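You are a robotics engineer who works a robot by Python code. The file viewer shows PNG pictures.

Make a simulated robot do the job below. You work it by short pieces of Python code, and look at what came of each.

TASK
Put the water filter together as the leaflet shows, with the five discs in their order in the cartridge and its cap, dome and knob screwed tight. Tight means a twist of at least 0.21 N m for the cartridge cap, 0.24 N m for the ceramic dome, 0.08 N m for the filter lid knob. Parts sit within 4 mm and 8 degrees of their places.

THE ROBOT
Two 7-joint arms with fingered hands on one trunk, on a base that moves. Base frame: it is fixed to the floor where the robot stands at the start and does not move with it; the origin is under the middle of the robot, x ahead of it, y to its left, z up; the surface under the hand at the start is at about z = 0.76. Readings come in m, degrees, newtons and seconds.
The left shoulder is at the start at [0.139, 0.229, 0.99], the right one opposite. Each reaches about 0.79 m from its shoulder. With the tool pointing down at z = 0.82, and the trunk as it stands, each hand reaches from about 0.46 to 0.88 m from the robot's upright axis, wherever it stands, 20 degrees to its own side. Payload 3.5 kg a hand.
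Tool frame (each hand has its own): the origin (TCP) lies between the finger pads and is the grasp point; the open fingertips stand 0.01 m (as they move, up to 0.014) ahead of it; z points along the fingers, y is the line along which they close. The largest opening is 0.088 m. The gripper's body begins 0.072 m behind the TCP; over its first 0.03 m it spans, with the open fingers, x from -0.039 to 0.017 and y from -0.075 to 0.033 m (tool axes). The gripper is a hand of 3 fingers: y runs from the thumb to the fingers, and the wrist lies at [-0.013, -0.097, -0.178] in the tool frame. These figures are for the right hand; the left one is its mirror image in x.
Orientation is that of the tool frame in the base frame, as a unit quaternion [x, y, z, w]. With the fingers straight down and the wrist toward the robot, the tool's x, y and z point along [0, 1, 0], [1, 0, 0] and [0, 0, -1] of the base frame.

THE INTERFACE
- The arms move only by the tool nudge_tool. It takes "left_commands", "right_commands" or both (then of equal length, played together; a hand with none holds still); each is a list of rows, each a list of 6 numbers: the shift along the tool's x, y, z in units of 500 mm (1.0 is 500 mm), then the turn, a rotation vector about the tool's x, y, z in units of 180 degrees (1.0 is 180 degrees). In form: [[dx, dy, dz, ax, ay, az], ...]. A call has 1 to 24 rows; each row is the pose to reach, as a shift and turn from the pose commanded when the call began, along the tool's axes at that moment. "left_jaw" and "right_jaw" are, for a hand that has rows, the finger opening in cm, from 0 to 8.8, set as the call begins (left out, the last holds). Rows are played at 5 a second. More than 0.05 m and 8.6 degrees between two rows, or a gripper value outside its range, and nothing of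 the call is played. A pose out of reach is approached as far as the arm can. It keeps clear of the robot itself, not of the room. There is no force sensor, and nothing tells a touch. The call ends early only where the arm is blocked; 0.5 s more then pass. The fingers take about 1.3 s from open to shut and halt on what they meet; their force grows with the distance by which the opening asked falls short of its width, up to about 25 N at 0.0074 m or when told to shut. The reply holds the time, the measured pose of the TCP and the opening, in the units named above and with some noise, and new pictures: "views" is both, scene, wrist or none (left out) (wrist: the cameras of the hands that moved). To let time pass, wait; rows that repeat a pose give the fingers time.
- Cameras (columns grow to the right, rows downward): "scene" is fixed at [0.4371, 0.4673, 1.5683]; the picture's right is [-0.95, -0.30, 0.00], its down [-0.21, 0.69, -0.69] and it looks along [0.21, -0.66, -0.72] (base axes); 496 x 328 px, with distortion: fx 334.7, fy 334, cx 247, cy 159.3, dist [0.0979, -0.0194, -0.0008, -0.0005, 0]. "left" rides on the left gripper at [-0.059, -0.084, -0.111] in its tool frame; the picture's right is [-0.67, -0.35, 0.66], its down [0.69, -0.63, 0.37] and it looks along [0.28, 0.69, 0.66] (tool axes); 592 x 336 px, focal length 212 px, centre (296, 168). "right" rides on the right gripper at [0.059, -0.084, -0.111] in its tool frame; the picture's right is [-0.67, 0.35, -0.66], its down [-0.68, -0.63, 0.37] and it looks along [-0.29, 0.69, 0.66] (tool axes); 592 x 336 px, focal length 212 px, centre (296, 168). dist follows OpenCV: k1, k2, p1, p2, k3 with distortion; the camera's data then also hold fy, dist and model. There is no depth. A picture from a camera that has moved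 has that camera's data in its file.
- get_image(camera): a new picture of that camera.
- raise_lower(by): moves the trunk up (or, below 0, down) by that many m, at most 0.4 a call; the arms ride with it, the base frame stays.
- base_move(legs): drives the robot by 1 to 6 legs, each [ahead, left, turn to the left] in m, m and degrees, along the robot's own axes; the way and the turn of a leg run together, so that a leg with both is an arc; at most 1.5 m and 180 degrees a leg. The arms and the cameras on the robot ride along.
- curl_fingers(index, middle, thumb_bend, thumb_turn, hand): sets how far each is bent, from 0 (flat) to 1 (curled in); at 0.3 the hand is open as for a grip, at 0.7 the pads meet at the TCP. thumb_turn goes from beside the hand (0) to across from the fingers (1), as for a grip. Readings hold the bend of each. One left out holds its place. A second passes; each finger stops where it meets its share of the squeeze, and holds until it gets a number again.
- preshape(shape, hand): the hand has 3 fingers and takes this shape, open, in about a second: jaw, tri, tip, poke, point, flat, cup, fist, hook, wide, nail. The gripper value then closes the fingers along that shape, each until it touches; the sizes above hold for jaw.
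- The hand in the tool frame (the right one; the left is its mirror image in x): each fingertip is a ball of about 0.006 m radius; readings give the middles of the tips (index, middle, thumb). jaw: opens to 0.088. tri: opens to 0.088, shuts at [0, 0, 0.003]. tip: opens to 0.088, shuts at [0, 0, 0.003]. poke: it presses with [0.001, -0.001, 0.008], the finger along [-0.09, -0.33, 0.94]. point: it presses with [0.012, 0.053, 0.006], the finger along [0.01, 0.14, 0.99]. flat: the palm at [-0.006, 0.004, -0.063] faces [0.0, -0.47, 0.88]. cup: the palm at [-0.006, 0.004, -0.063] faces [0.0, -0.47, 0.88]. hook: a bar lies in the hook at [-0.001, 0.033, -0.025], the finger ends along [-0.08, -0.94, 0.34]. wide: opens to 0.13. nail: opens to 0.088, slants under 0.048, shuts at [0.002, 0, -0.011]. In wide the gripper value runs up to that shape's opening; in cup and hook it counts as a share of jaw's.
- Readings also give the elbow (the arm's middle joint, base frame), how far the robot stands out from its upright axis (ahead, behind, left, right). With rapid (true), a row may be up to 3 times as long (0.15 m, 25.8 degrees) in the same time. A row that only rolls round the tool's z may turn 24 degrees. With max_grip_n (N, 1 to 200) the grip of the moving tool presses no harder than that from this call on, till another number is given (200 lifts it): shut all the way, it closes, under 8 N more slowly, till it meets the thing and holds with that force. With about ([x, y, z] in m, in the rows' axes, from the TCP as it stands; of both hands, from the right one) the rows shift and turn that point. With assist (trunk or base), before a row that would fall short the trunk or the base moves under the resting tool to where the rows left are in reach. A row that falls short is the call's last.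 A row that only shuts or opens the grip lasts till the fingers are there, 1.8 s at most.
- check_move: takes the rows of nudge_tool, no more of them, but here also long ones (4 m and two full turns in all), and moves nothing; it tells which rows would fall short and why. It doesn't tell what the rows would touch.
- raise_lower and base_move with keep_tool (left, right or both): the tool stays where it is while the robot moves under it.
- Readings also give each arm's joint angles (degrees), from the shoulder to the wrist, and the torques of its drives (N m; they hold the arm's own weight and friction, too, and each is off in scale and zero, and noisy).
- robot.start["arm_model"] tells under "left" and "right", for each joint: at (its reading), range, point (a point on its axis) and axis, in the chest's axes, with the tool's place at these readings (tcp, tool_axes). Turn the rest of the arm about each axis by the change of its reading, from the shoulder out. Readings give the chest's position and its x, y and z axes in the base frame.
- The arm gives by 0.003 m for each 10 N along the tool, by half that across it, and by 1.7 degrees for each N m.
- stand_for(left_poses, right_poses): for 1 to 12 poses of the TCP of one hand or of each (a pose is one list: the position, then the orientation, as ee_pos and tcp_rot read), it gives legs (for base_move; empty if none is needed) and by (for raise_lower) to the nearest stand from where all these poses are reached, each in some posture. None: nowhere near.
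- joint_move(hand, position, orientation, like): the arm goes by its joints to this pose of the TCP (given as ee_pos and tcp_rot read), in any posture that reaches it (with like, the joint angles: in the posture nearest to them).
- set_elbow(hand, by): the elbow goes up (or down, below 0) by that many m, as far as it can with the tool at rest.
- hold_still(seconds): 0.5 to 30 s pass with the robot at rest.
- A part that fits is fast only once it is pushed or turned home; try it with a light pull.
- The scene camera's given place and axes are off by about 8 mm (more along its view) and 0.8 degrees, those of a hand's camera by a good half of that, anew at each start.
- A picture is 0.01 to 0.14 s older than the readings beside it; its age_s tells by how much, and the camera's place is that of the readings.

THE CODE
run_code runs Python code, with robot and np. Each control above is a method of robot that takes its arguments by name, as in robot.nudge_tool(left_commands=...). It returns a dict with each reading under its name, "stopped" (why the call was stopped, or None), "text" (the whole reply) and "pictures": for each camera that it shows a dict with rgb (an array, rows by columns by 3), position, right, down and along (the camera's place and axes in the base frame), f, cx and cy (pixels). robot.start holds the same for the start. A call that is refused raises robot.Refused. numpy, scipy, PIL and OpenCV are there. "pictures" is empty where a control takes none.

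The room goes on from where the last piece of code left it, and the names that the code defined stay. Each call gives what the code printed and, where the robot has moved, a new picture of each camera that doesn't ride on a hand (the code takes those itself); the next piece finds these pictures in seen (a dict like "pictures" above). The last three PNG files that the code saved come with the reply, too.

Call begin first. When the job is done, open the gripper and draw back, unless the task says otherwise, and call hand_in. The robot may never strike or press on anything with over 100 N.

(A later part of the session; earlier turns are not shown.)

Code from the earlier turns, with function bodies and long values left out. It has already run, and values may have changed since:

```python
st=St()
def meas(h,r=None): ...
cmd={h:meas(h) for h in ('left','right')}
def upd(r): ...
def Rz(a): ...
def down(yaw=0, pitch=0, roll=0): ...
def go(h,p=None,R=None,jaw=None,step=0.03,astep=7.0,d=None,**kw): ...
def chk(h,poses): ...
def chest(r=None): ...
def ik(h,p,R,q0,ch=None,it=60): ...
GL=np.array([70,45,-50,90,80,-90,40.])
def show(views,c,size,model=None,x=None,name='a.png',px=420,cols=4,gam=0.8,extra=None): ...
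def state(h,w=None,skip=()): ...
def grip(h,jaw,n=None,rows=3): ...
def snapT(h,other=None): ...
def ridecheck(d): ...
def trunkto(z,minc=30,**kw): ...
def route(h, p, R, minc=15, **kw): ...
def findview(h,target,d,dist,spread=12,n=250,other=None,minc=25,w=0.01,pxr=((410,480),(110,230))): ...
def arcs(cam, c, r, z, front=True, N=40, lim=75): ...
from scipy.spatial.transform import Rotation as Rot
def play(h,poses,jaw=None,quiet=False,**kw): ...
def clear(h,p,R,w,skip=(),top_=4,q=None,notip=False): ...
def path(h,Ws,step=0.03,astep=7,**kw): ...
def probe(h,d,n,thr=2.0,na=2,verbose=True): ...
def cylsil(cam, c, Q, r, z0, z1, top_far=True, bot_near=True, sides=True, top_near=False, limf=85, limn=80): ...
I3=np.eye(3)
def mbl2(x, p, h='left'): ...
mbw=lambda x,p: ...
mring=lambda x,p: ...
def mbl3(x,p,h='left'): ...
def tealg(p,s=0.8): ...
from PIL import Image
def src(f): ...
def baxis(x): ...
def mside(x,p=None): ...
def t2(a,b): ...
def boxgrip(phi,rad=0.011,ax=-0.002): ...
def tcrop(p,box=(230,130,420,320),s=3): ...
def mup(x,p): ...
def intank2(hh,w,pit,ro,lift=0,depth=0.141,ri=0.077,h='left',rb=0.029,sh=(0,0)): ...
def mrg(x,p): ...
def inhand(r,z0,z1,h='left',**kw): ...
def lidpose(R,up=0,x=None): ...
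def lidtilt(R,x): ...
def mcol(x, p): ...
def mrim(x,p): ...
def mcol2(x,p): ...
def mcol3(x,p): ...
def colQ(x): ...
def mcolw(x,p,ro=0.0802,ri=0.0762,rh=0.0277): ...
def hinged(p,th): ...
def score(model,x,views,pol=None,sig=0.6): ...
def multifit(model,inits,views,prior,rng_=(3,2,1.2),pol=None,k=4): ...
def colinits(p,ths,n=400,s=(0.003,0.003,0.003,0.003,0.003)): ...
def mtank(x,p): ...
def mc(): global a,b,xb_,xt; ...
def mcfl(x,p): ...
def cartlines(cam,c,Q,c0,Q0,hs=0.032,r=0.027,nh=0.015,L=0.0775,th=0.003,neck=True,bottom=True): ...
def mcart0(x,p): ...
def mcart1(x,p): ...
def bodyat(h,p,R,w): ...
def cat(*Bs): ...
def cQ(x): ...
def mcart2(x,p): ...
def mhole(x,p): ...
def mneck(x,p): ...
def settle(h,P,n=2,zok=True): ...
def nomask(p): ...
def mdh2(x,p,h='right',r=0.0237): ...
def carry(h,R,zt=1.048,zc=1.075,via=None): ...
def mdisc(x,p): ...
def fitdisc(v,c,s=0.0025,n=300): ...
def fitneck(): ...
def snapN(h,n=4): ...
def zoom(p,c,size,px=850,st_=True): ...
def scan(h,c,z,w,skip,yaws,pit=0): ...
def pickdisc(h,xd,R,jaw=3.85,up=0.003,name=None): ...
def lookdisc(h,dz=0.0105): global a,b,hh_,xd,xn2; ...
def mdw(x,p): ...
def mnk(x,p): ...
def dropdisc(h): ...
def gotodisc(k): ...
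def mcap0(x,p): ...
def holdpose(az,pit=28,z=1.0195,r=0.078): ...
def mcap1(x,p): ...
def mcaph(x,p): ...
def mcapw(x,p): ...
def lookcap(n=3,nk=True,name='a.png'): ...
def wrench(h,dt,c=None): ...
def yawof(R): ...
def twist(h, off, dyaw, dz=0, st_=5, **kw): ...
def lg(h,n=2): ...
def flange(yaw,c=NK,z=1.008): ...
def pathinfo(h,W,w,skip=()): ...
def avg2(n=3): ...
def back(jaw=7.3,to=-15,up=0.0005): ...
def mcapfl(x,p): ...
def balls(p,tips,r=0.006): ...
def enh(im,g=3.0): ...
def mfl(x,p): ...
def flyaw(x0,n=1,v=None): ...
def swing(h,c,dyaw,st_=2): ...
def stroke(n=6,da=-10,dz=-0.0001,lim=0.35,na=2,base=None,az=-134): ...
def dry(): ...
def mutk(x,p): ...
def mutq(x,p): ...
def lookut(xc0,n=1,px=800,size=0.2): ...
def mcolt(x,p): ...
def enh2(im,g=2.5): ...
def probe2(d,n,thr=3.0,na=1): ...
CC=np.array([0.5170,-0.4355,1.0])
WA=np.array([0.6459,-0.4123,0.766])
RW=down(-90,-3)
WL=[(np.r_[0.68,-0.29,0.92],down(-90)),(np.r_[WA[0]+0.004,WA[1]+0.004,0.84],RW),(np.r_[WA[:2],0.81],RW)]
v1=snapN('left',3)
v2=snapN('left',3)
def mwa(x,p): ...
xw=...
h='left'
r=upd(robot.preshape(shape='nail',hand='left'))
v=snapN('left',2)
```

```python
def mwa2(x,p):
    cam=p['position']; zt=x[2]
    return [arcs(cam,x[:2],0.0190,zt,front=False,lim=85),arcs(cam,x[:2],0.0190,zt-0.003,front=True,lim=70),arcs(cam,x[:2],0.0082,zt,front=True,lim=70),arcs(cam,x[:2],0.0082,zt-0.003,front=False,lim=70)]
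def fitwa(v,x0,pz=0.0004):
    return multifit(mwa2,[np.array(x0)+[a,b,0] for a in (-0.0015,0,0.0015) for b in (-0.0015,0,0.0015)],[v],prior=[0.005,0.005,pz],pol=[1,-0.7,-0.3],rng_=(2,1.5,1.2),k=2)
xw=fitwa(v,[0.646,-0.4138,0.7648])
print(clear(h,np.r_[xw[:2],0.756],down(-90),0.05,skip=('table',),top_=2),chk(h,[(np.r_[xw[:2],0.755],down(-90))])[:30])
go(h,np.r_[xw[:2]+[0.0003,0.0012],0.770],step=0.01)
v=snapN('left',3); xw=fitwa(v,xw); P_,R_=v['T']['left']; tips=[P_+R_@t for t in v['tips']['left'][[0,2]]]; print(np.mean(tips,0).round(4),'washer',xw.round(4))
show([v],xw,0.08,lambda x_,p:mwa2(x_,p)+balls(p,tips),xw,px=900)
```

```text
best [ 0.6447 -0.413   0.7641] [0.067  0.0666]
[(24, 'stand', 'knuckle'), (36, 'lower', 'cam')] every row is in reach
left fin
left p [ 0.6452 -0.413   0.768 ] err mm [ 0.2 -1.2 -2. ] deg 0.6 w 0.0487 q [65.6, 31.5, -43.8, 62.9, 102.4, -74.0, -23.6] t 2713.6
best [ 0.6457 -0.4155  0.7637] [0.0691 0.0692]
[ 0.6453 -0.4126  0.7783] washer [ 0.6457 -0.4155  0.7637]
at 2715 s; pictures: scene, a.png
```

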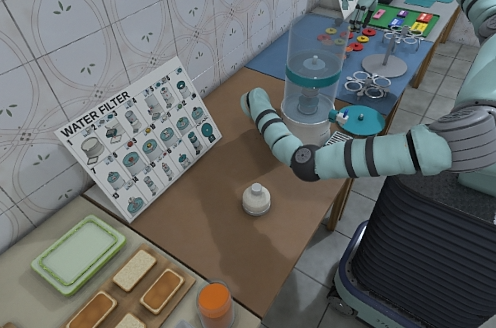

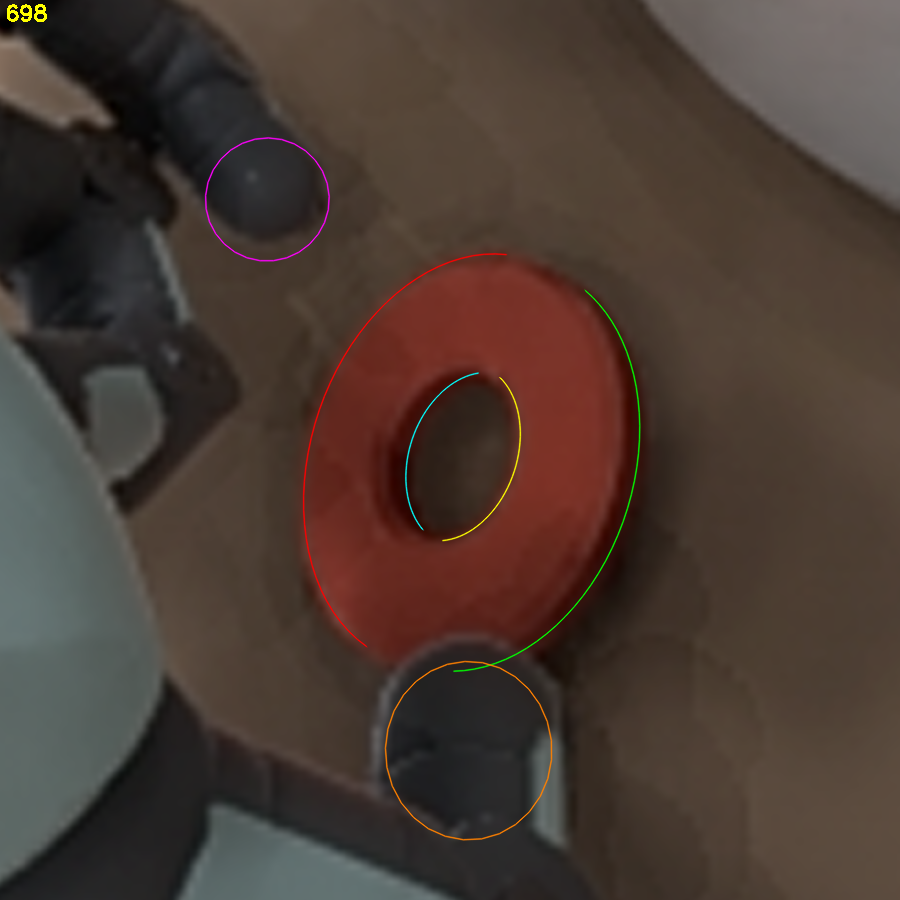

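```python
go(h,d=[0.0003,-0.0017,-0.006],step=0.004,quiet=True)
print(probe(h,[0,0,-0.0012],9,thr=1.3,na=2))
v=snapN('left',3); xw=fitwa(v,xw); P_,R_=v['T']['left']; tips=[P_+R_@t for t in v['tips']['left'][[0,2]]]; print(np.round(tips,4),np.mean(tips,0).round(4),'washer',xw.round(4))
show([v],xw,0.08,lambda x_,p:mwa2(x_,p)+balls(p,tips),xw,px=900,gam=0.6)
```

```text
p [ 0.6469 -0.4135  0.761 ] lag 0.4 F [-0.4  0.5  0.7] w 0.0487
  p [ 0.6454 -0.415   0.7606] lag 1.1 F [0.  0.1 0.2] w 0.0487
  p [ 0.6449 -0.4148  0.7585] lag 0.3 F [-0.   0.4  0.4] w 0.0487
  p [ 0.6457 -0.4148  0.7589] lag 1.9 F [-0.2  0.1  0.1] w 0.0487
  p [ 0.6456 -0.4142  0.7576] lag 1.8 F [-0.3  0.2  0.1] w 0.0487
  p [ 0.6458 -0.4145  0.7572] lag 2.5 F [-0.3  0.3 -1.8] w 0.0479
True
best [ 0.647  -0.4165  0.7637] [0.0575 0.0583]
[[ 0.6451 -0.4441  0.7688]
 [ 0.646  -0.3847  0.7682]] [ 0.6455 -0.4144  0.7685] washer [ 0.647  -0.4165  0.7637]
at 2728 s; pictures: scene, a.png
```

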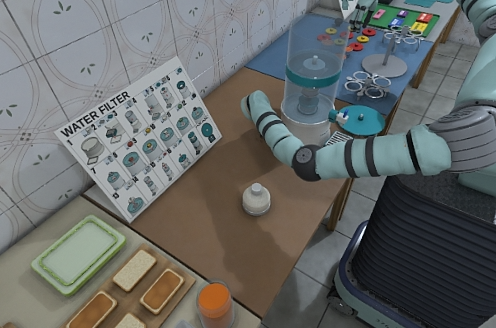

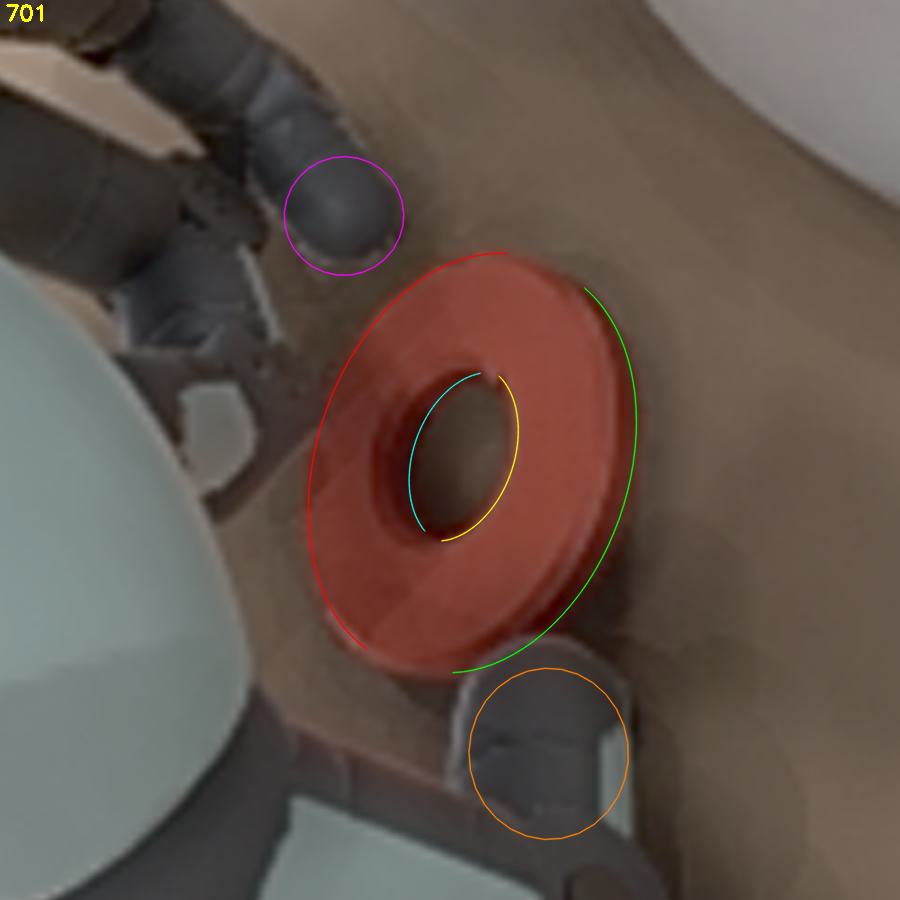

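```python
grip(h,0.0,n=5,rows=5)
v0=snapN('left',1)
go(h,d=[0,0,0.016],step=0.008)
print(st.r['left_fingertips'],st.r['left_grip_width'])
v=snapN('left',2)
bx=(262,140,392,290)
Image.fromarray(np.hstack([(255*(tcrop(x,bx,5)/255.)**0.7).astype(np.uint8) for x in (v0,v)])).save('a.png')
```

```text
left p [ 0.6457 -0.4144  0.7571] err mm [ 0.4 -0.9  0.3] deg 0.4 w 0.0324 q [65.2, 30.1, -43.8, 60.7, 101.7, -72.8, -25.5] t 2729.4
   tips [[-0.0011, 0.0202, -0.0112], [0.0071, -0.0029, -0.0452], [-0.0011, -0.0238, -0.011]] bend [0.66, 0.97, 0.43, 1.0]
left p [ 0.6444 -0.4147  0.7713] err mm [-0.9 -1.2 -1.5] deg 0.4 w 0.0324 q [66.0, 31.3, -43.7, 62.8, 102.4, -74.3, -23.1] t 2730.8
[[-0.0011, 0.0202, -0.0112], [0.0075, -0.002, -0.0478], [-0.0011, -0.0238, -0.011]] 0.0324
at 2732 s; pictures: scene, a.png
```

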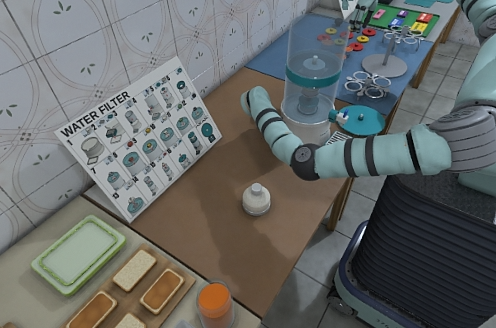

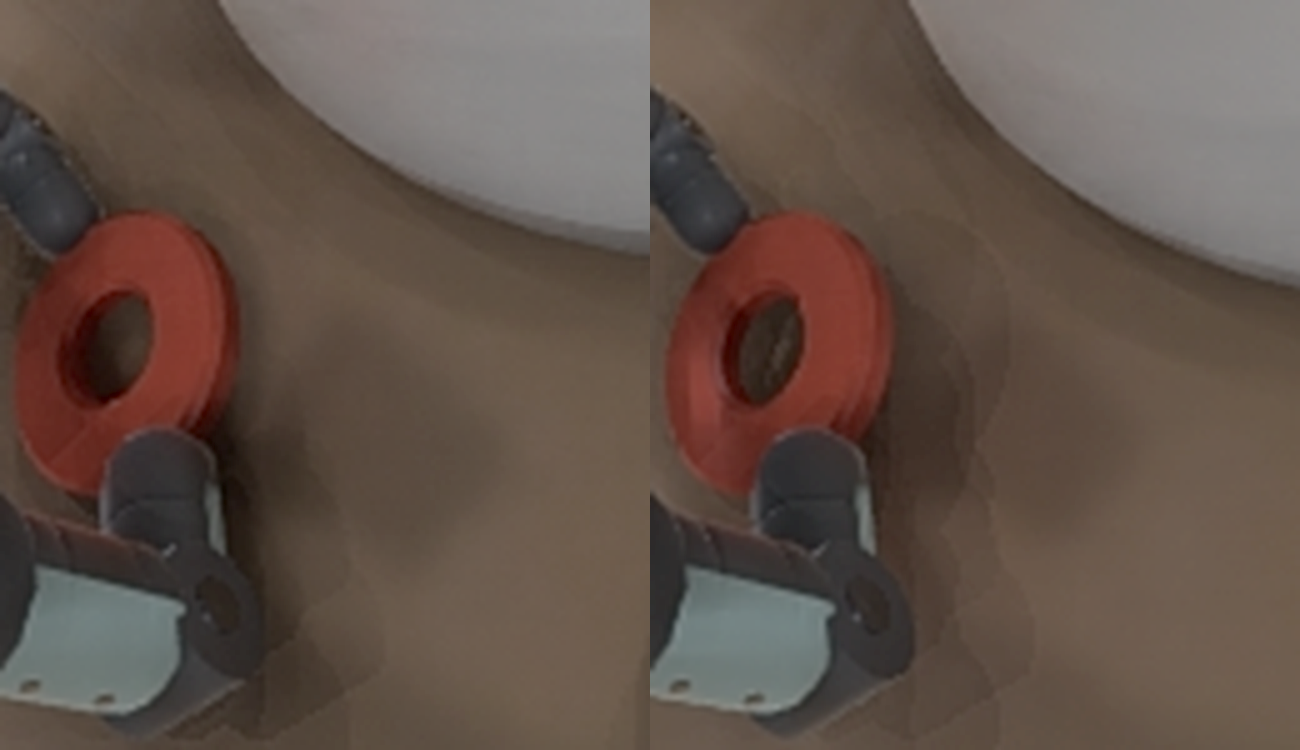

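```python
P,R_=cmd[h]; play(h,[(P+[0,0,z],R_) for z in (0.015,0.015,0,0,0.015,0.015,0,0)],quiet=True); upd(robot.hold_still(seconds=4)); v2=snapN(h,3); print(st.r[h+'_grip_width'],st.r[h+'_fingertips'])
def mwah(x,p):
    P_,R_=p['T']['left']; Q=R_@Rot.from_rotvec([x[3]*np.pi/0.18,x[4]*np.pi/0.18,0]).as_matrix()@np.diag([1,-1,-1.]); c=P_+R_@x[:3]; cl=Q.T@(p['position']-c)
    L=[arcs(cl,[0,0],0.0188,0,front=False,lim=85),arcs(cl,[0,0],0.0188,-0.004,front=True,lim=70),arcs(cl,[0,0],0.0080,0,front=True,lim=70),arcs(cl,[0,0],0.0080,-0.004,front=False,lim=70)]
    return [c+l@Q.T for l in L]
xwh=multifit(mwah,[np.array([a,b,-0.009,0,0]) for a in (-0.002,0,0.002) for b in (-0.003,-0.001,0.001)],[nomask(v2)],prior=[0.005,0.005,0.002,0.004,0.004],pol=[1,-0.7,-0.3],rng_=(2,1.5,1.2))
a=show([v2],meas(h)[0]+[0,0,0.008],0.06,mwah,xwh,px=750,gam=0.7,name=None)
Image.fromarray(np.hstack([(255*(tcrop(v2,bx,5)/255.)**0.7).astype(np.uint8),a])).save('a.png')
```

```text
0.0323 [[-0.002, 0.0217, -0.0113], [0.0075, -0.002, -0.0478], [-0.0011, -0.0238, -0.011]]
best [ 0.0027  0.0004 -0.0097  0.0012 -0.0015] [0.0625 0.0591 0.0595 0.0517]
at 2739 s; pictures: scene, a.png
```

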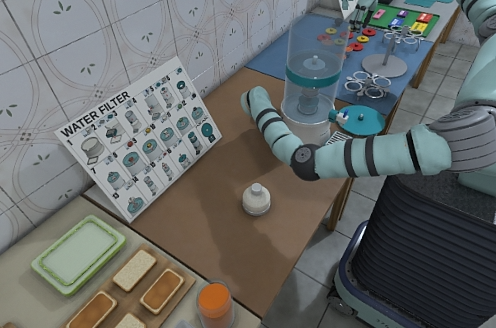

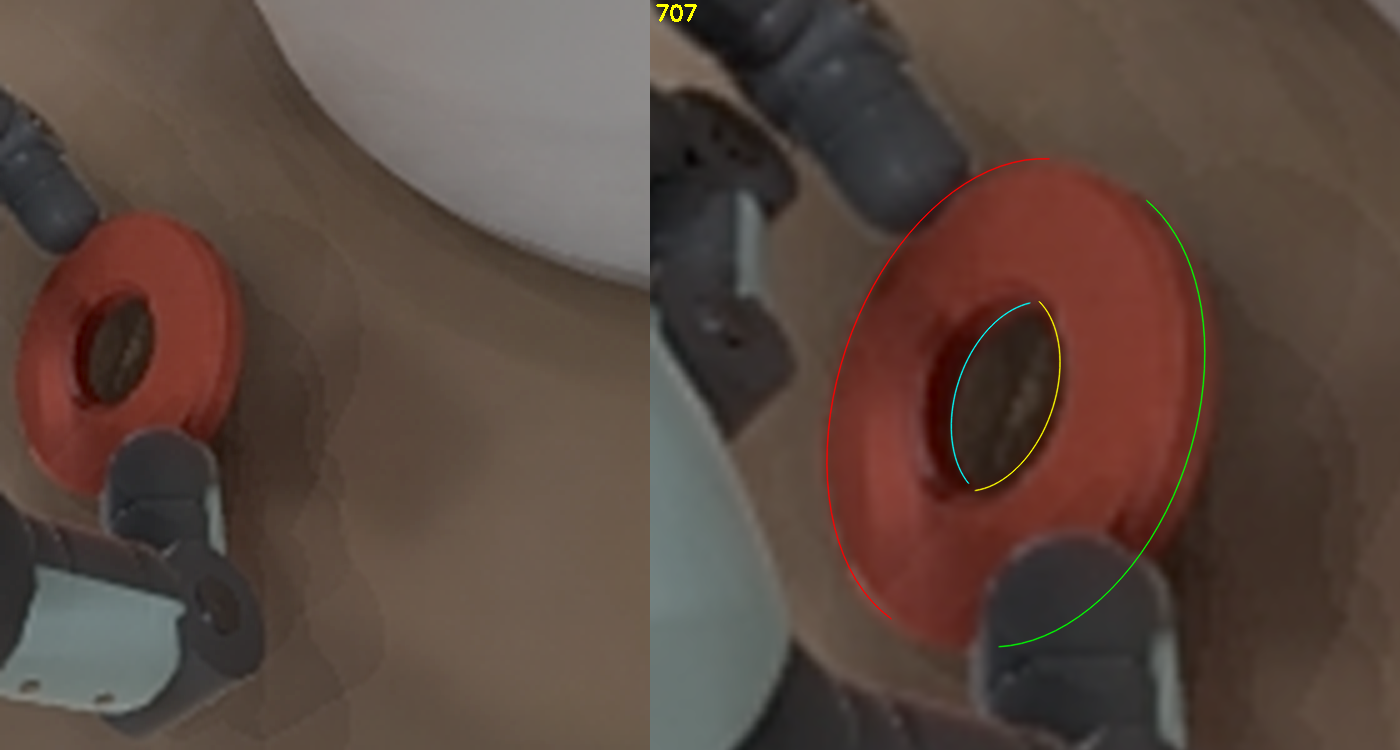

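```python
WL=[(np.r_[0.650,-0.408,0.84],down(-90)),(np.r_[0.68,-0.29,0.92],down(-90)),(np.r_[0.60,-0.24,1.0],down(-90))]
pathinfo('left',WL,0.035)
print(path('left',WL,step=0.02))
print(ridecheck([0,0,0.19])); trunkto(1.29)
print(st.r['left_grip_width'])
for yaw in (-70,-90):
  for pit in (-4,-6,-8,-10):
    print(yaw,pit,[clear('left',np.r_[CC[:2],z],down(yaw,pit),0.035,skip=('stem','cfloor'),top_=1)[0] for z in (1.05,1.04,1.032)])
v=snapT('left'); Image.fromarray(tcrop(v,bx,5)).save('a.png')
```

```text
[ 0.65  -0.408  0.84 ] clear (11, 'table', 'tip') arm (68, 'lower') gap 313 e 0.0001 [ 70.  36. -43.  68. 107. -80. -15.]
   [ 0.68 -0.29  0.92] clear (33, 'stand', 'finger') arm (83, 'lower') gap 317 e 0.0001 [ 70.  52. -37.  73. 124. -93. -17.]
   [ 0.6  -0.24  1.  ] clear (87, 'lower', 'finger') arm (174, 'domek') gap 367 e 0.0000 [ 67.  71. -32.  98. 135. -94.  -3.]
left p [ 0.6016 -0.2393  0.9989] err mm [ 1.6  0.7 -1.1] deg 0.5 w 0.0314 q [67.6, 71.6, -32.4, 98.0, 136.1, -94.3, -3.4] t 2743.4
True
[('left', (90, 'lower', 'finger'), (197, 'orange')), ('right', (116, 'lower', 'finger'), (97, 'pole'))]
None [0.0159, -0.2972, 1.2941] [[0.9529, -0.3025, -0.0239], [0.3025, 0.9531, 0.0001], [0.0227, -0.0073, 0.9997]] [-0.372, 0.083]
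left p [ 0.6025 -0.2384  1.1938] err mm [ 0.  -0.   0.1] deg 0.0 w 0.0317 q [65.4, 60.9, -39.9, 82.2, 134.3, -95.8, -10.9] t 2747.4
right p [ 0.4074 -0.6488  1.2448] err mm [0.  0.  0.1] deg 0.0 w 0.024 q [68.6, 70.5, -40.8, 98.3, 139.3, -93.2, -0.2] t 2747.4
0.0317
-70 -4 [(16, 'lower', 'flange'), (8, 'lower', 'flange'), (4, 'lower', 'flange')]
-70 -6 [(20, 'lower', 'flange'), (12, 'lower', 'flange'), (8, 'lower', 'flange')]
-70 -8 [(23, 'lower', 'flange'), (16, 'lower', 'flange'), (12, 'lower', 'flange')]
-70 -10 [(24, 'lower', 'finger'), (20, 'lower', 'flange'), (14, 'lower', 'cam')]
-90 -4 [(16, 'lower', 'flange'), (8, 'lower', 'flange'), (4, 'lower', 'flange')]
-90 -6 [(20, 'lower', 'flange'), (12, 'lower', 'flange'), (8, 'lower', 'flange')]
-90 -8 [(23, 'lower', 'flange'), (16, 'lower', 'flange'), (12, 'lower', 'flange')]
-90 -10 [(24, 'lower', 'finger'), (20, 'lower', 'flange'), (14, 'lower', 'cam')]
at 2748 s; pictures: scene, a.png
```

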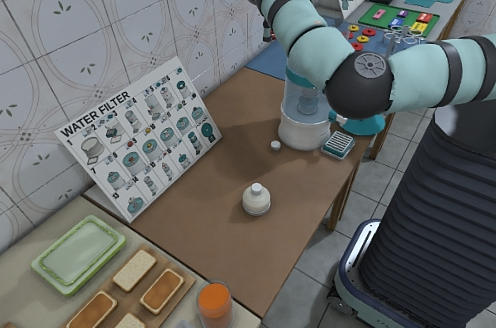

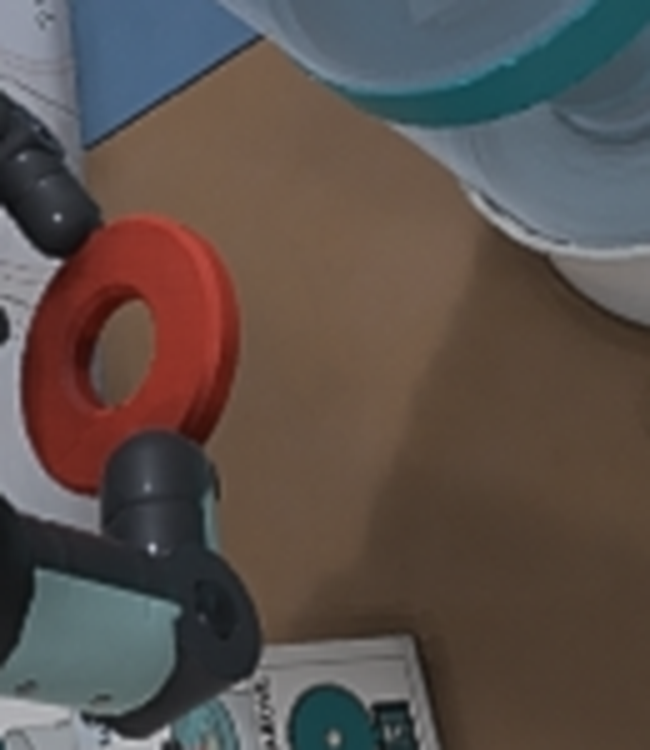

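```python
RI=down(-80,-7)
WL=[(np.r_[CC[:2],1.18],RI),(np.r_[CC[:2],1.10],RI),(np.r_[CC[:2],1.062],RI)]
pathinfo('left',WL,0.035,skip=('stem',))
print(path('left',WL,step=0.02))
tgt=np.r_[CC[:2],1.055]; d=np.r_[Rz(50)@np.array([1,0,0.])][:3]+[0,0,-0.12]
vw=findview('right',tgt,d,0.17,n=300)
if vw is not None: print(route('right',*vw))
vl=snapN('left',2); vr=snapN('right',2); print(vr['position'])
show([vl,vr],tgt,0.07,px=750,gam=0.8)
```

```text
[ 0.517 -0.436  1.18 ] clear (35, 'lower', 'tip') arm (180, 'lower') gap 161 e 0.0001 [ 81.  38. -57.  86. 112. -88.  26.]
   [ 0.517 -0.436  1.1  ] clear (26, 'lower', 'finger') arm (108, 'lower') gap 163 e 0.0001 [ 73.  36. -58.  87. 102. -81.  23.]
   [ 0.517 -0.436  1.062] clear (16, 'cfloor', 'tip') arm (74, 'lower') gap 194 e 0.0001 [ 69.  35. -59.  86.  97. -77.  20.]
left p [ 0.5168 -0.4396  1.063 ] err mm [-0.2 -4.1  1. ] deg 0.3 w 0.0317 q [69.2, 34.9, -59.9, 86.8, 97.6, -76.9, 20.6] t 2751.7
True
view [ 0.6925 -0.3554  1.0544] [ 27.  19. -16.  79. 120. -34. -55.] clear 25 gap 59
right p [ 0.5599 -0.5396  1.0543] err mm [ 1.6  2.7 -0.1] deg 0.5 w 0.0239 q [26.3, 18.2, -15.3, 79.6, 118.6, -34.6, -53.2] t 2754.7
True
[ 0.4109 -0.5641  1.0545]
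at 2757 s; pictures: scene, a.png
```

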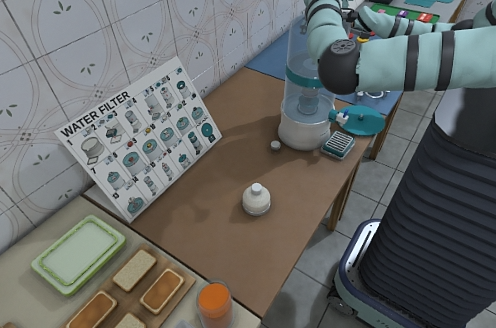

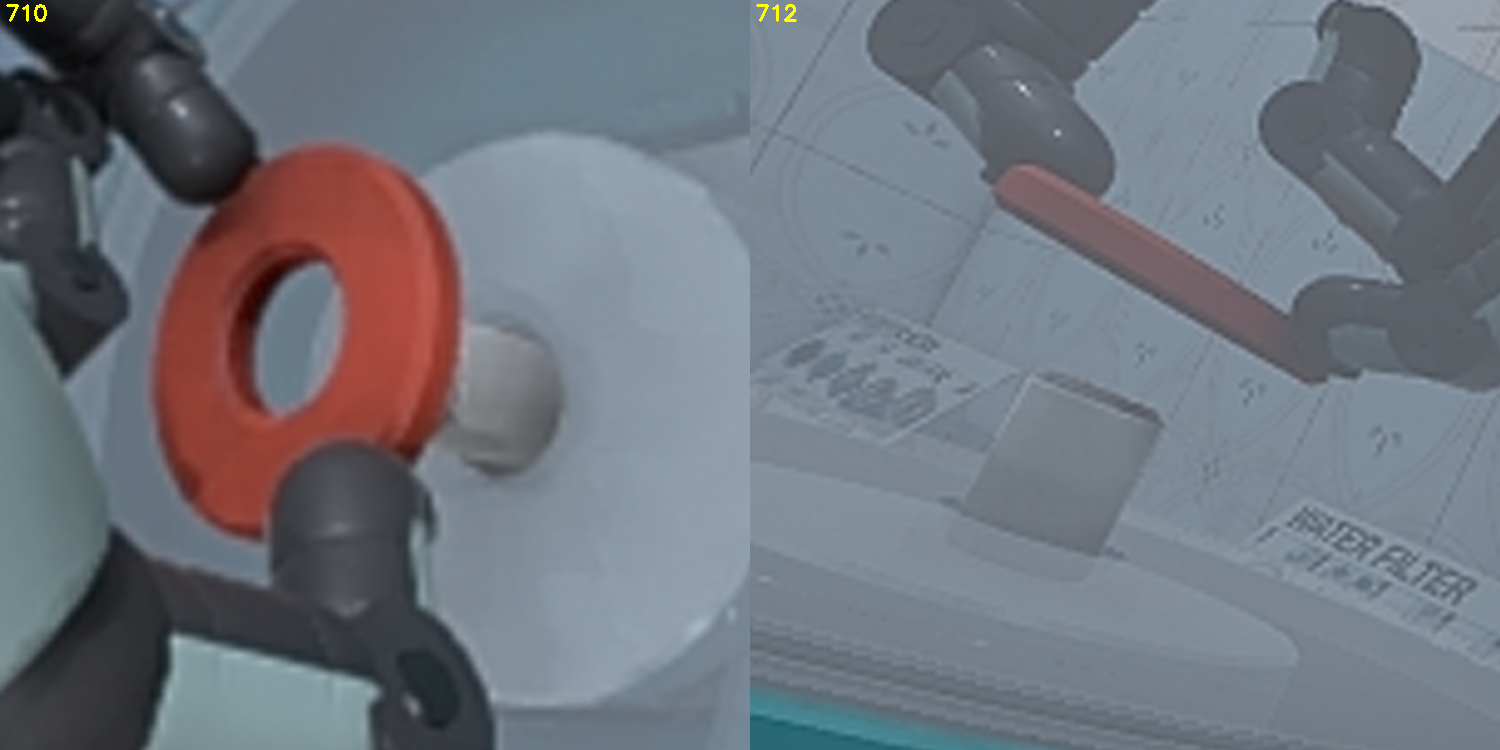

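```python
def mwaw(x,p):
    Q=colQ(x); c=np.array(x[:3]); cam=p['position']; cl=Q.T@(cam-c)
    if p['h']=='right': return 2*cylsil(cam,c,Q,0.0188,-0.004,0,limf=70,limn=70,sides=False)+4*cylsil(cam,c,Q,0.0188,-0.004,0,top_far=False,bot_near=False)
    L=[arcs(cl,[0,0],0.0188,0,front=False,lim=85),arcs(cl,[0,0],0.0188,-0.004,front=True,lim=70),arcs(cl,[0,0],0.0080,0,front=True,lim=70),arcs(cl,[0,0],0.0080,-0.004,front=False,lim=70)]
    return [c+l@Q.T for l in L]
def mstem(x,p):
    cam=p['position']; c=np.r_[x[:2],0]
    if p['h']=='right': return 2*cylsil(cam,c,I3,0.0065,x[2]-0.014,x[2],bot_near=False,limf=60)
    return cylsil(cam,c,I3,0.0065,x[2]-0.017,x[2]-0.006,top_far=False,limn=60)+[arcs(cam,x[:2],0.0322,x[2]-0.0215,front=True,lim=75)]
def lookwa(xs0,n=2,stem=True):
    vl=nomask(snapN('left',n)); vr=nomask(snapN('right',n)); P_,R_=vl['T']['left']; c0=P_+R_@np.array([0.001,-0.001,-0.0095])
    n_=-R_[:,2]; t0=np.array([-n_[1],n_[0]])*0.18/np.pi
    x=multifit(mwaw,[np.r_[c0+[a,b,c],t0] for a in (-0.002,0,0.002) for b in (-0.002,0,0.002) for c in (-0.002,0,0.002)],[vl,vr],prior=[0.005,0.005,0.005,0.006,0.006],pol=[1,-0.7,-0.3],rng_=(2,1.5,1.2))
    xs=multifit(mstem,[np.array(xs0)+[a,b,0] for a in (-0.002,0,0.002) for b in (-0.002,0,0.002)],[vl,vr],prior=[0.005,0.005,0.003],rng_=(2,1.5,1.2)) if stem else np.array(xs0)
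    print('washer - stem mm',((x[:3]-xs)*1000).round(1),'tilt',(x[3:]*1000).round(1))
    show([vl,vr],(x[:3]+xs)/2,0.06,lambda x_,p:mwaw(x,p)+mstem(xs,p),x,px=750)
    return x,xs,vl,vr
x,xs,vl,vr=lookwa([0.517,-0.4355,1.051])
```

```text
best [ 0.5166 -0.4376  1.0703  0.0057  0.0049] [0.0468 0.0462 0.0467 0.0467]
best [ 0.5158 -0.4357  1.0507] [0.0549 0.0509 0.0547 0.0415]
washer - stem mm [ 0.8 -1.8 19.6] tilt [5.7 4.9]
at 2759 s; pictures: scene, a.png
```

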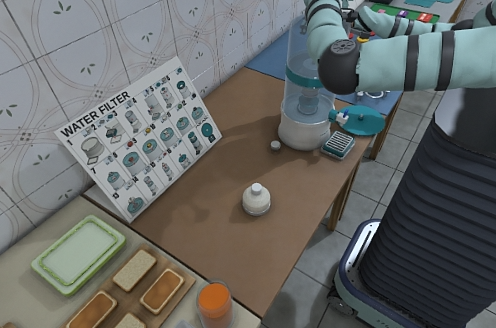

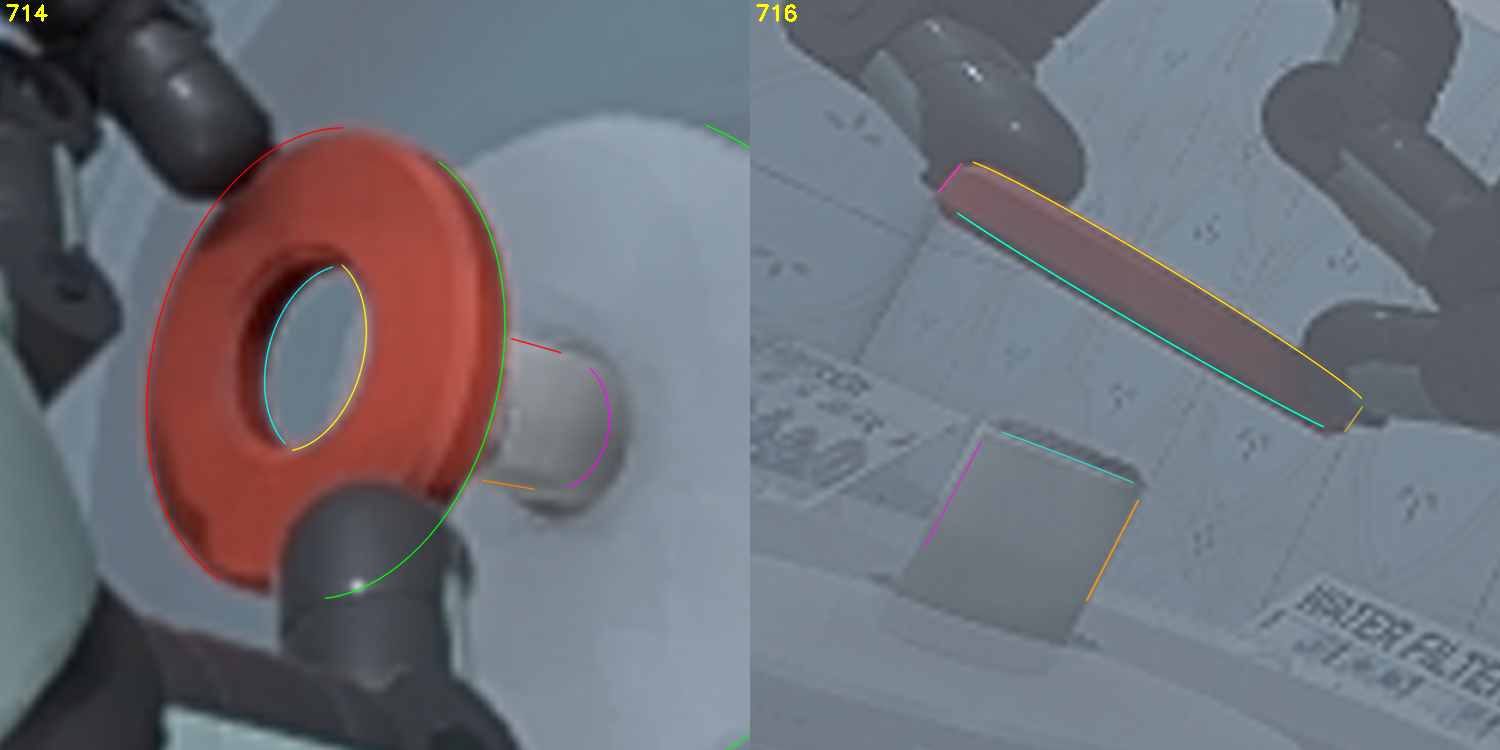

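```python
go(h,d=[-0.0005,0.0015,-0.0125],step=0.004)
x,xs,vl,vr=lookwa(xs,stem=False)
```

```text
left p [ 0.5154 -0.4371  1.0495] err mm [-1.1 -3.1  0. ] deg 0.3 w 0.0314 q [67.9, 34.7, -60.2, 86.7, 96.1, -75.8, 19.8] t 2759.8
best [ 0.5156 -0.4368  1.0578  0.0085  0.0025] [0.0458 0.0455 0.0458 0.0458]
washer - stem mm [-0.3 -1.1  7.1] tilt [8.5 2.5]
at 2762 s; pictures: scene, a.png
```

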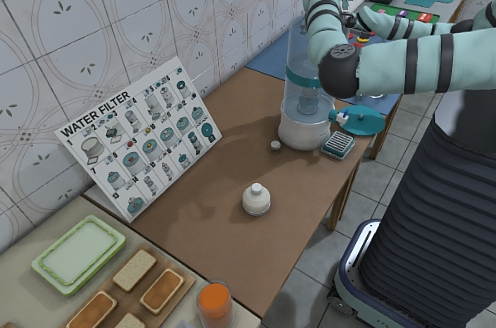

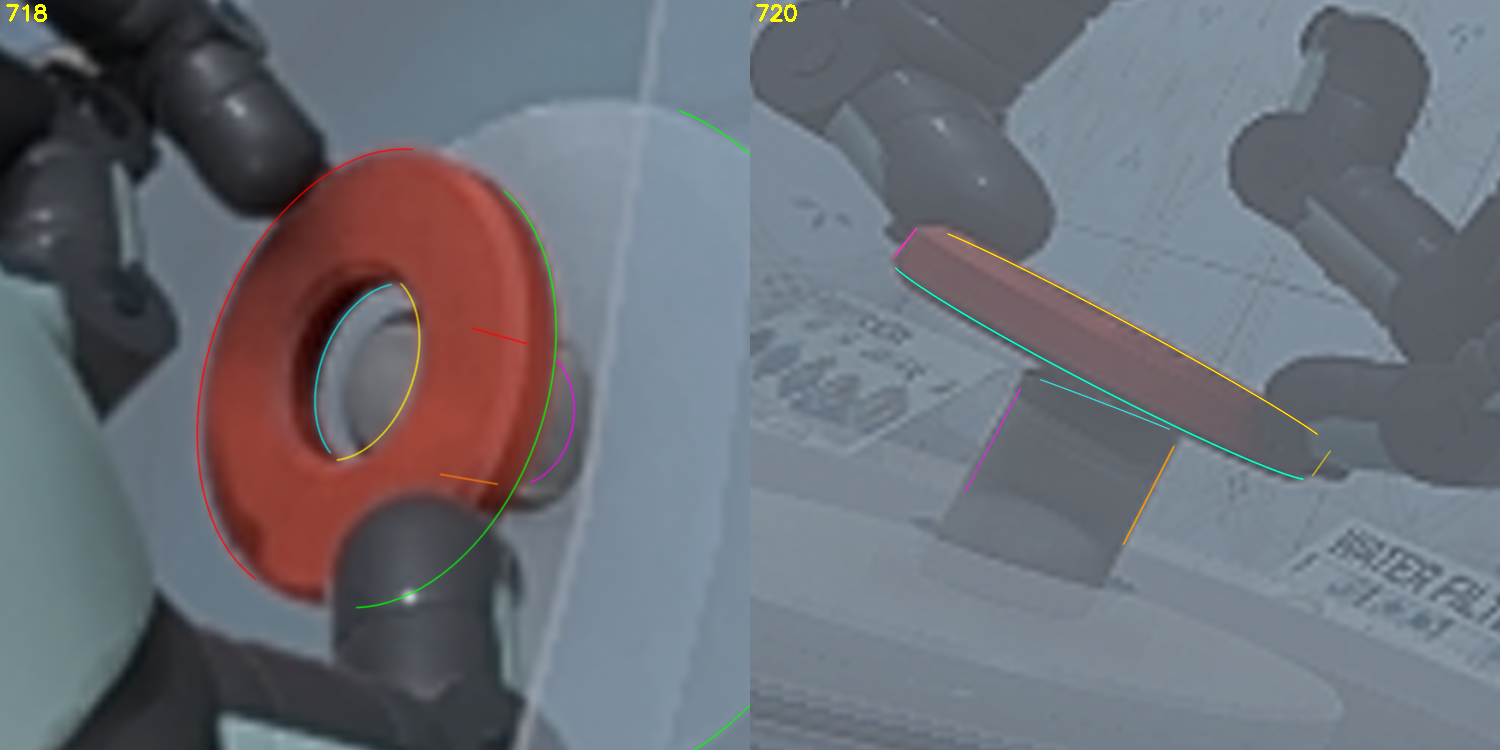

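```python
go(h,d=[0.0006,0.0006,0],quiet=True)
print(probe(h,[0,0,-0.0015],6,thr=2.0,na=1))
x,xs,vl,vr=lookwa(xs,stem=False); state(h,skip=('stem','cfloor'))
```

```text
p [ 0.5157 -0.4358  1.0493] lag -0.4 F [-0.2 -0.2 -0.2] w 0.0314
  p [ 0.515  -0.4352  1.0477] lag -0.5 F [-0.  -0.3  0. ] w 0.0314
  p [ 0.515  -0.4343  1.0451] lag -1.6 F [-0.   0.6  0.3] w 0.0315
  p [ 0.5162 -0.4364  1.0448] lag -0.4 F [-0.1  0.1 -0.1] w 0.0315
  p [ 0.5164 -0.4354  1.0427] lag -1.0 F [-0.3 -0.2 -0.1] w 0.0315
  p [ 0.5153 -0.4342  1.0409] lag -1.3 F [-0.1  0.3 -0.5] w 0.0315
False
best [ 0.5162 -0.4346  1.0496  0.0073  0.0001] [0.0201 0.0195 0.0212 0.02  ]
washer - stem mm [ 0.3  1.1 -1.1] tilt [7.3 0.1]
clear [(14, 'lower', 'flange'), (139, 'tap', 'tip'), (156, 'stand', 'tip'), (253, 'tray', 'tip')] arm (58, 'lower') elbow [0.4336 0.046  1.2242] chest z 1.2942
at 2771 s; pictures: scene, a.png
```

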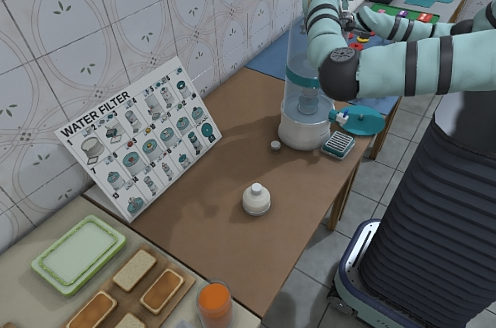

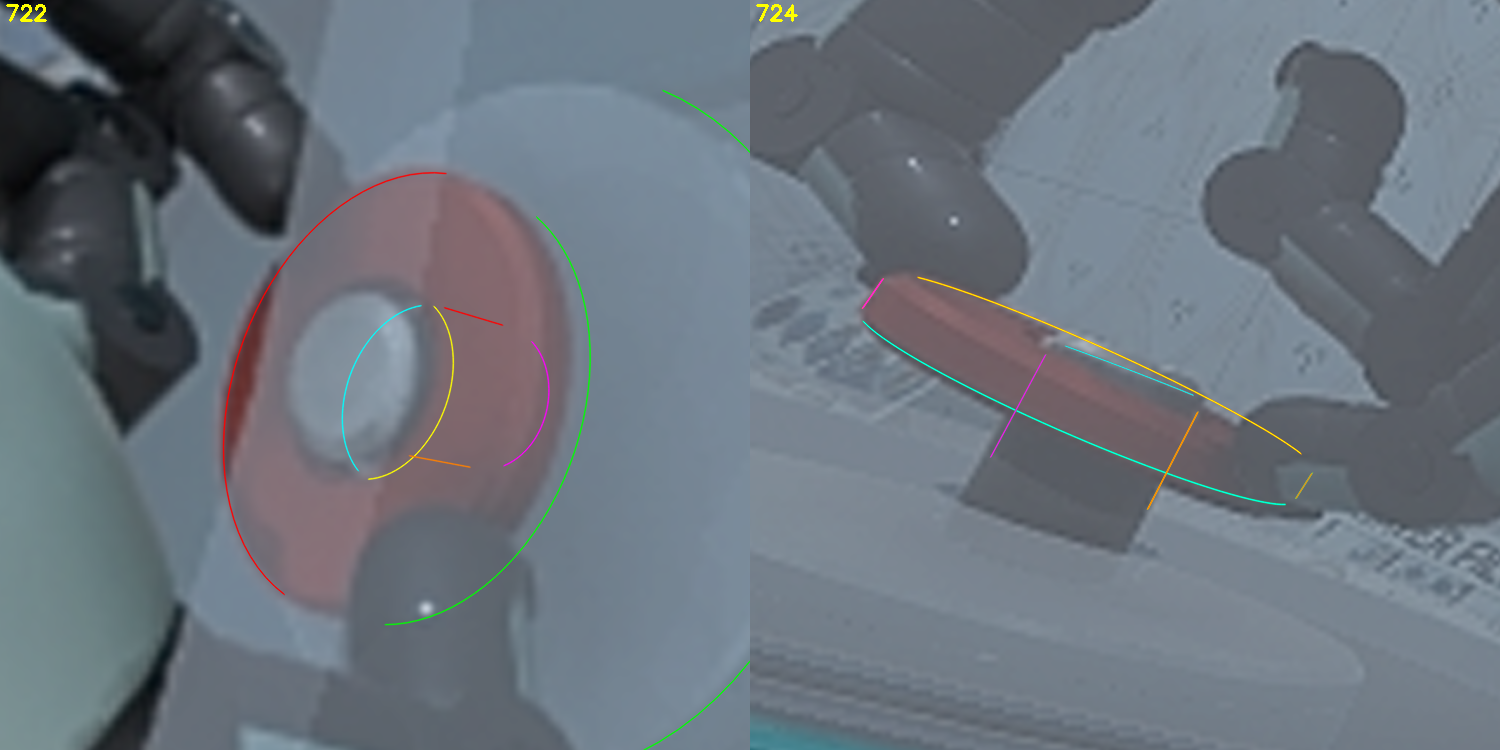

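```python
print(probe(h,[0,0,-0.0017],3,thr=2.0,na=1))
grip(h,4.6,n=200,rows=4)
go(h,d=[0,0,0.035],step=0.008)
vl=nomask(snapN('left',3)); vr=nomask(snapN('right',3))
show([vl,vr],np.r_[xs[:2],1.042],0.07,px=750)
```

```text
p [ 0.5158 -0.4341  1.0398] lag 0.6 F [ 0.  -0.1  0.2] w 0.0315
  p [ 0.5166 -0.4354  1.0386] lag 1.0 F [0.4 0.4 0.2] w 0.0315
  p [ 0.5152 -0.436   1.0365] lag 0.7 F [0.2 0.2 0.6] w 0.0315
False
left p [ 0.5152 -0.436   1.0365] err mm [-1.9 -2.6  1.1] deg 0.3 w 0.0457 q [66.4, 34.3, -60.5, 86.2, 94.6, -74.5, 18.7] t 2777.0
   tips [[0.0005, 0.0272, -0.0102], [0.0073, -0.0029, -0.0402], [0.0002, -0.0301, -0.0113]] bend [0.56, 0.93, 0.38, 1.0]
left p [ 0.5157 -0.4342  1.0713] err mm [-1.4 -0.8  0.9] deg 0.3 w 0.0457 q [69.8, 35.9, -59.7, 87.9, 98.5, -77.6, 21.3] t 2778.3
at 2781 s; pictures: scene, a.png
```

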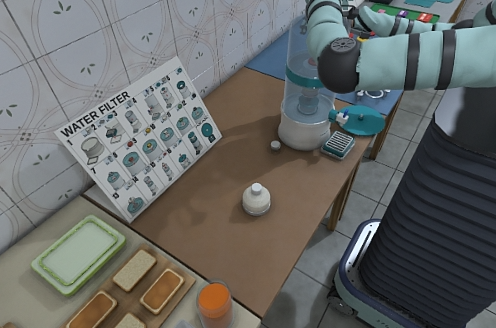

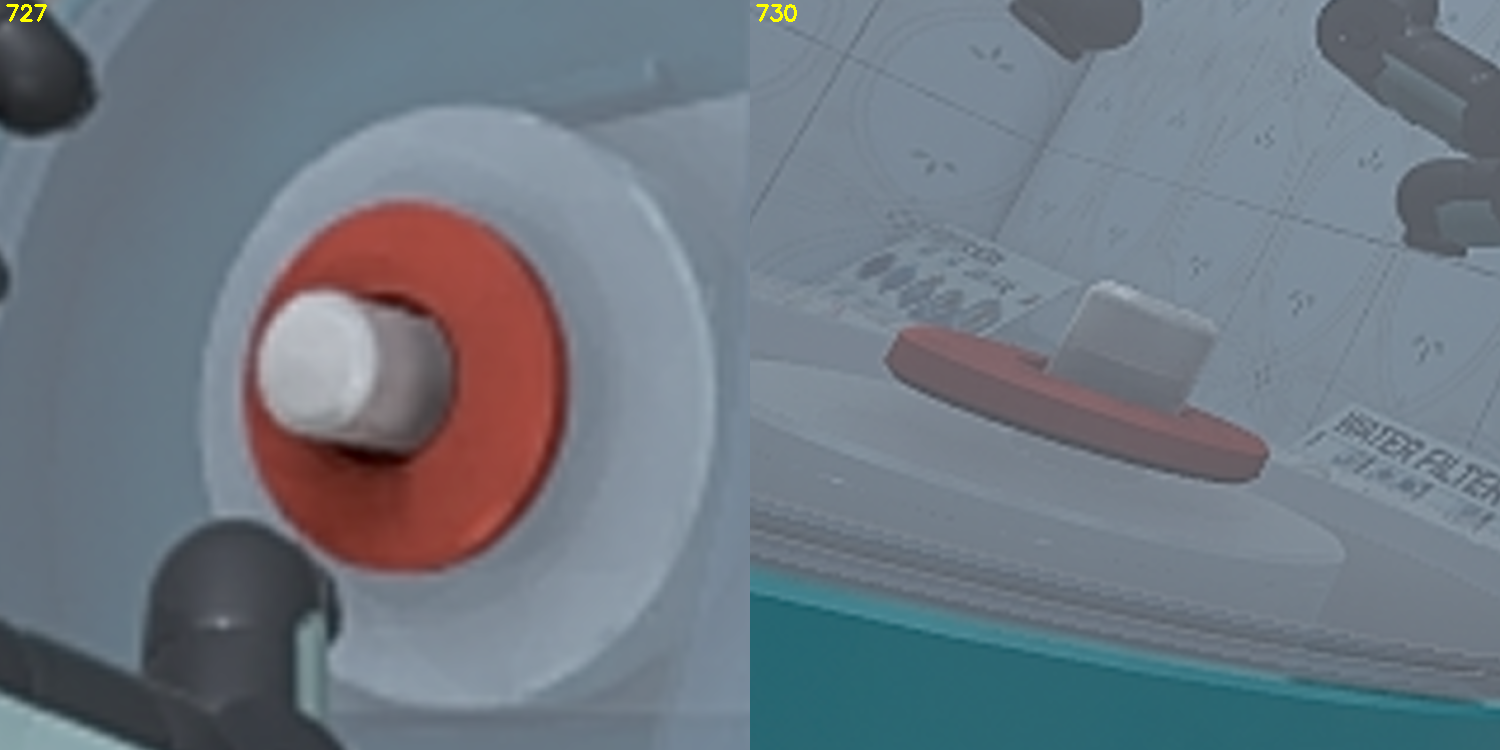

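```python
XS=xs.copy(); PVIEW=(cmd['right'][0].copy(),cmd['right'][1].copy()); vrw=vr
go(h,np.r_[CC[:2],1.19],step=0.02)
go(h,np.r_[0.56,-0.27,1.19],down(-60))
r=upd(robot.preshape(shape='tri',hand='left')); grip(h,5.0)
DM=np.array([0.593,-0.0915,0.837])
for yaw in (-20,-40,-60):
    print(yaw,chk(h,[(np.r_[DM[:2],1.0],down(yaw)),(np.r_[DM[:2],0.825],down(yaw))]).split('\n')[0][:200])
    q,e=ik(h,np.r_[DM[:2],0.825],down(yaw),GL.copy(),chest(),80); print(q.round(),e)
```

```text
left p [ 0.5161 -0.4384  1.1892] err mm [-0.9 -2.9 -0.8] deg 0.3 w 0.0458 q [82.8, 39.0, -56.9, 86.6, 113.5, -87.8, 26.6] t 2783.6
left p [ 0.5584 -0.2706  1.191 ] err mm [-1.6 -0.6  1. ] deg 0.4 w 0.0458 q [66.9, 68.2, -48.2, 106.9, 108.0, -77.9, 32.9] t 2785.7
left p [ 0.5584 -0.2709  1.1909] err mm [-1.6 -0.9  0.9] deg 0.4 w 0.0503 q [66.9, 68.2, -48.2, 106.9, 108.0, -77.9, 32.9] t 2788.2
   tips [[-0.0071, 0.031, 0.0044], [0.0069, 0.0296, 0.0029], [0.0, -0.0304, 0.003]] bend [0.47, 0.48, 0.47, 1.0]
-20 every row is in reach
[ 22.  56. -48.  82.  45. -38.  49.] 1.789132350455343e-05
-40 every row is in reach
[ 26.  58. -52.  75.  78. -28.   0.] 3.403272417437237e-05
-60 every row is in reach
[ 26.  54. -44.  65. 109. -44. -43.] 1.591221568200863e-05
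at 2788 s; pictures: scene
```

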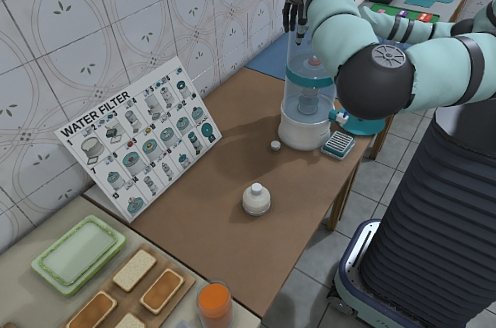

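```python
RDm=down(-55)
WL=[(np.r_[DM[:2],1.05],RDm),(np.r_[DM[:2],0.90],RDm)]
pathinfo('left',WL,0.05); print(path('left',WL))
v1=snapN('left',3)
go(h,np.r_[DM[:2],0.86],step=0.015); v2=snapN('left',3)
show([v1,v2],DM-[0,0,0.03],0.11,px=800)
```

```text
[ 0.593 -0.092  1.05 ] clear (79, 'lower', 'tip') arm (267, 'lower') gap 256 e 0.0002 [ 34.  81. -40.  98. 110. -55.  -5.]
   [ 0.593 -0.092  0.9  ] clear (55, 'domek', 'tip') arm (231, 'orange') gap 395 e 0.0002 [ 26.  65. -44.  82. 101. -43. -21.]
left p [ 0.5901 -0.0927  0.8991] err mm [-2.9 -1.2 -0.9] deg 0.5 w 0.0503 q [25.3, 65.8, -43.2, 84.5, 100.3, -42.9, -19.7] t 2791.3
True
left p [ 0.5881 -0.0926  0.8595] err mm [-4.9 -1.1 -0.5] deg 0.5 w 0.0503 q [24.2, 60.2, -43.4, 77.5, 100.3, -41.0, -26.3] t 2793.8
at 2795 s; pictures: scene, a.png
```

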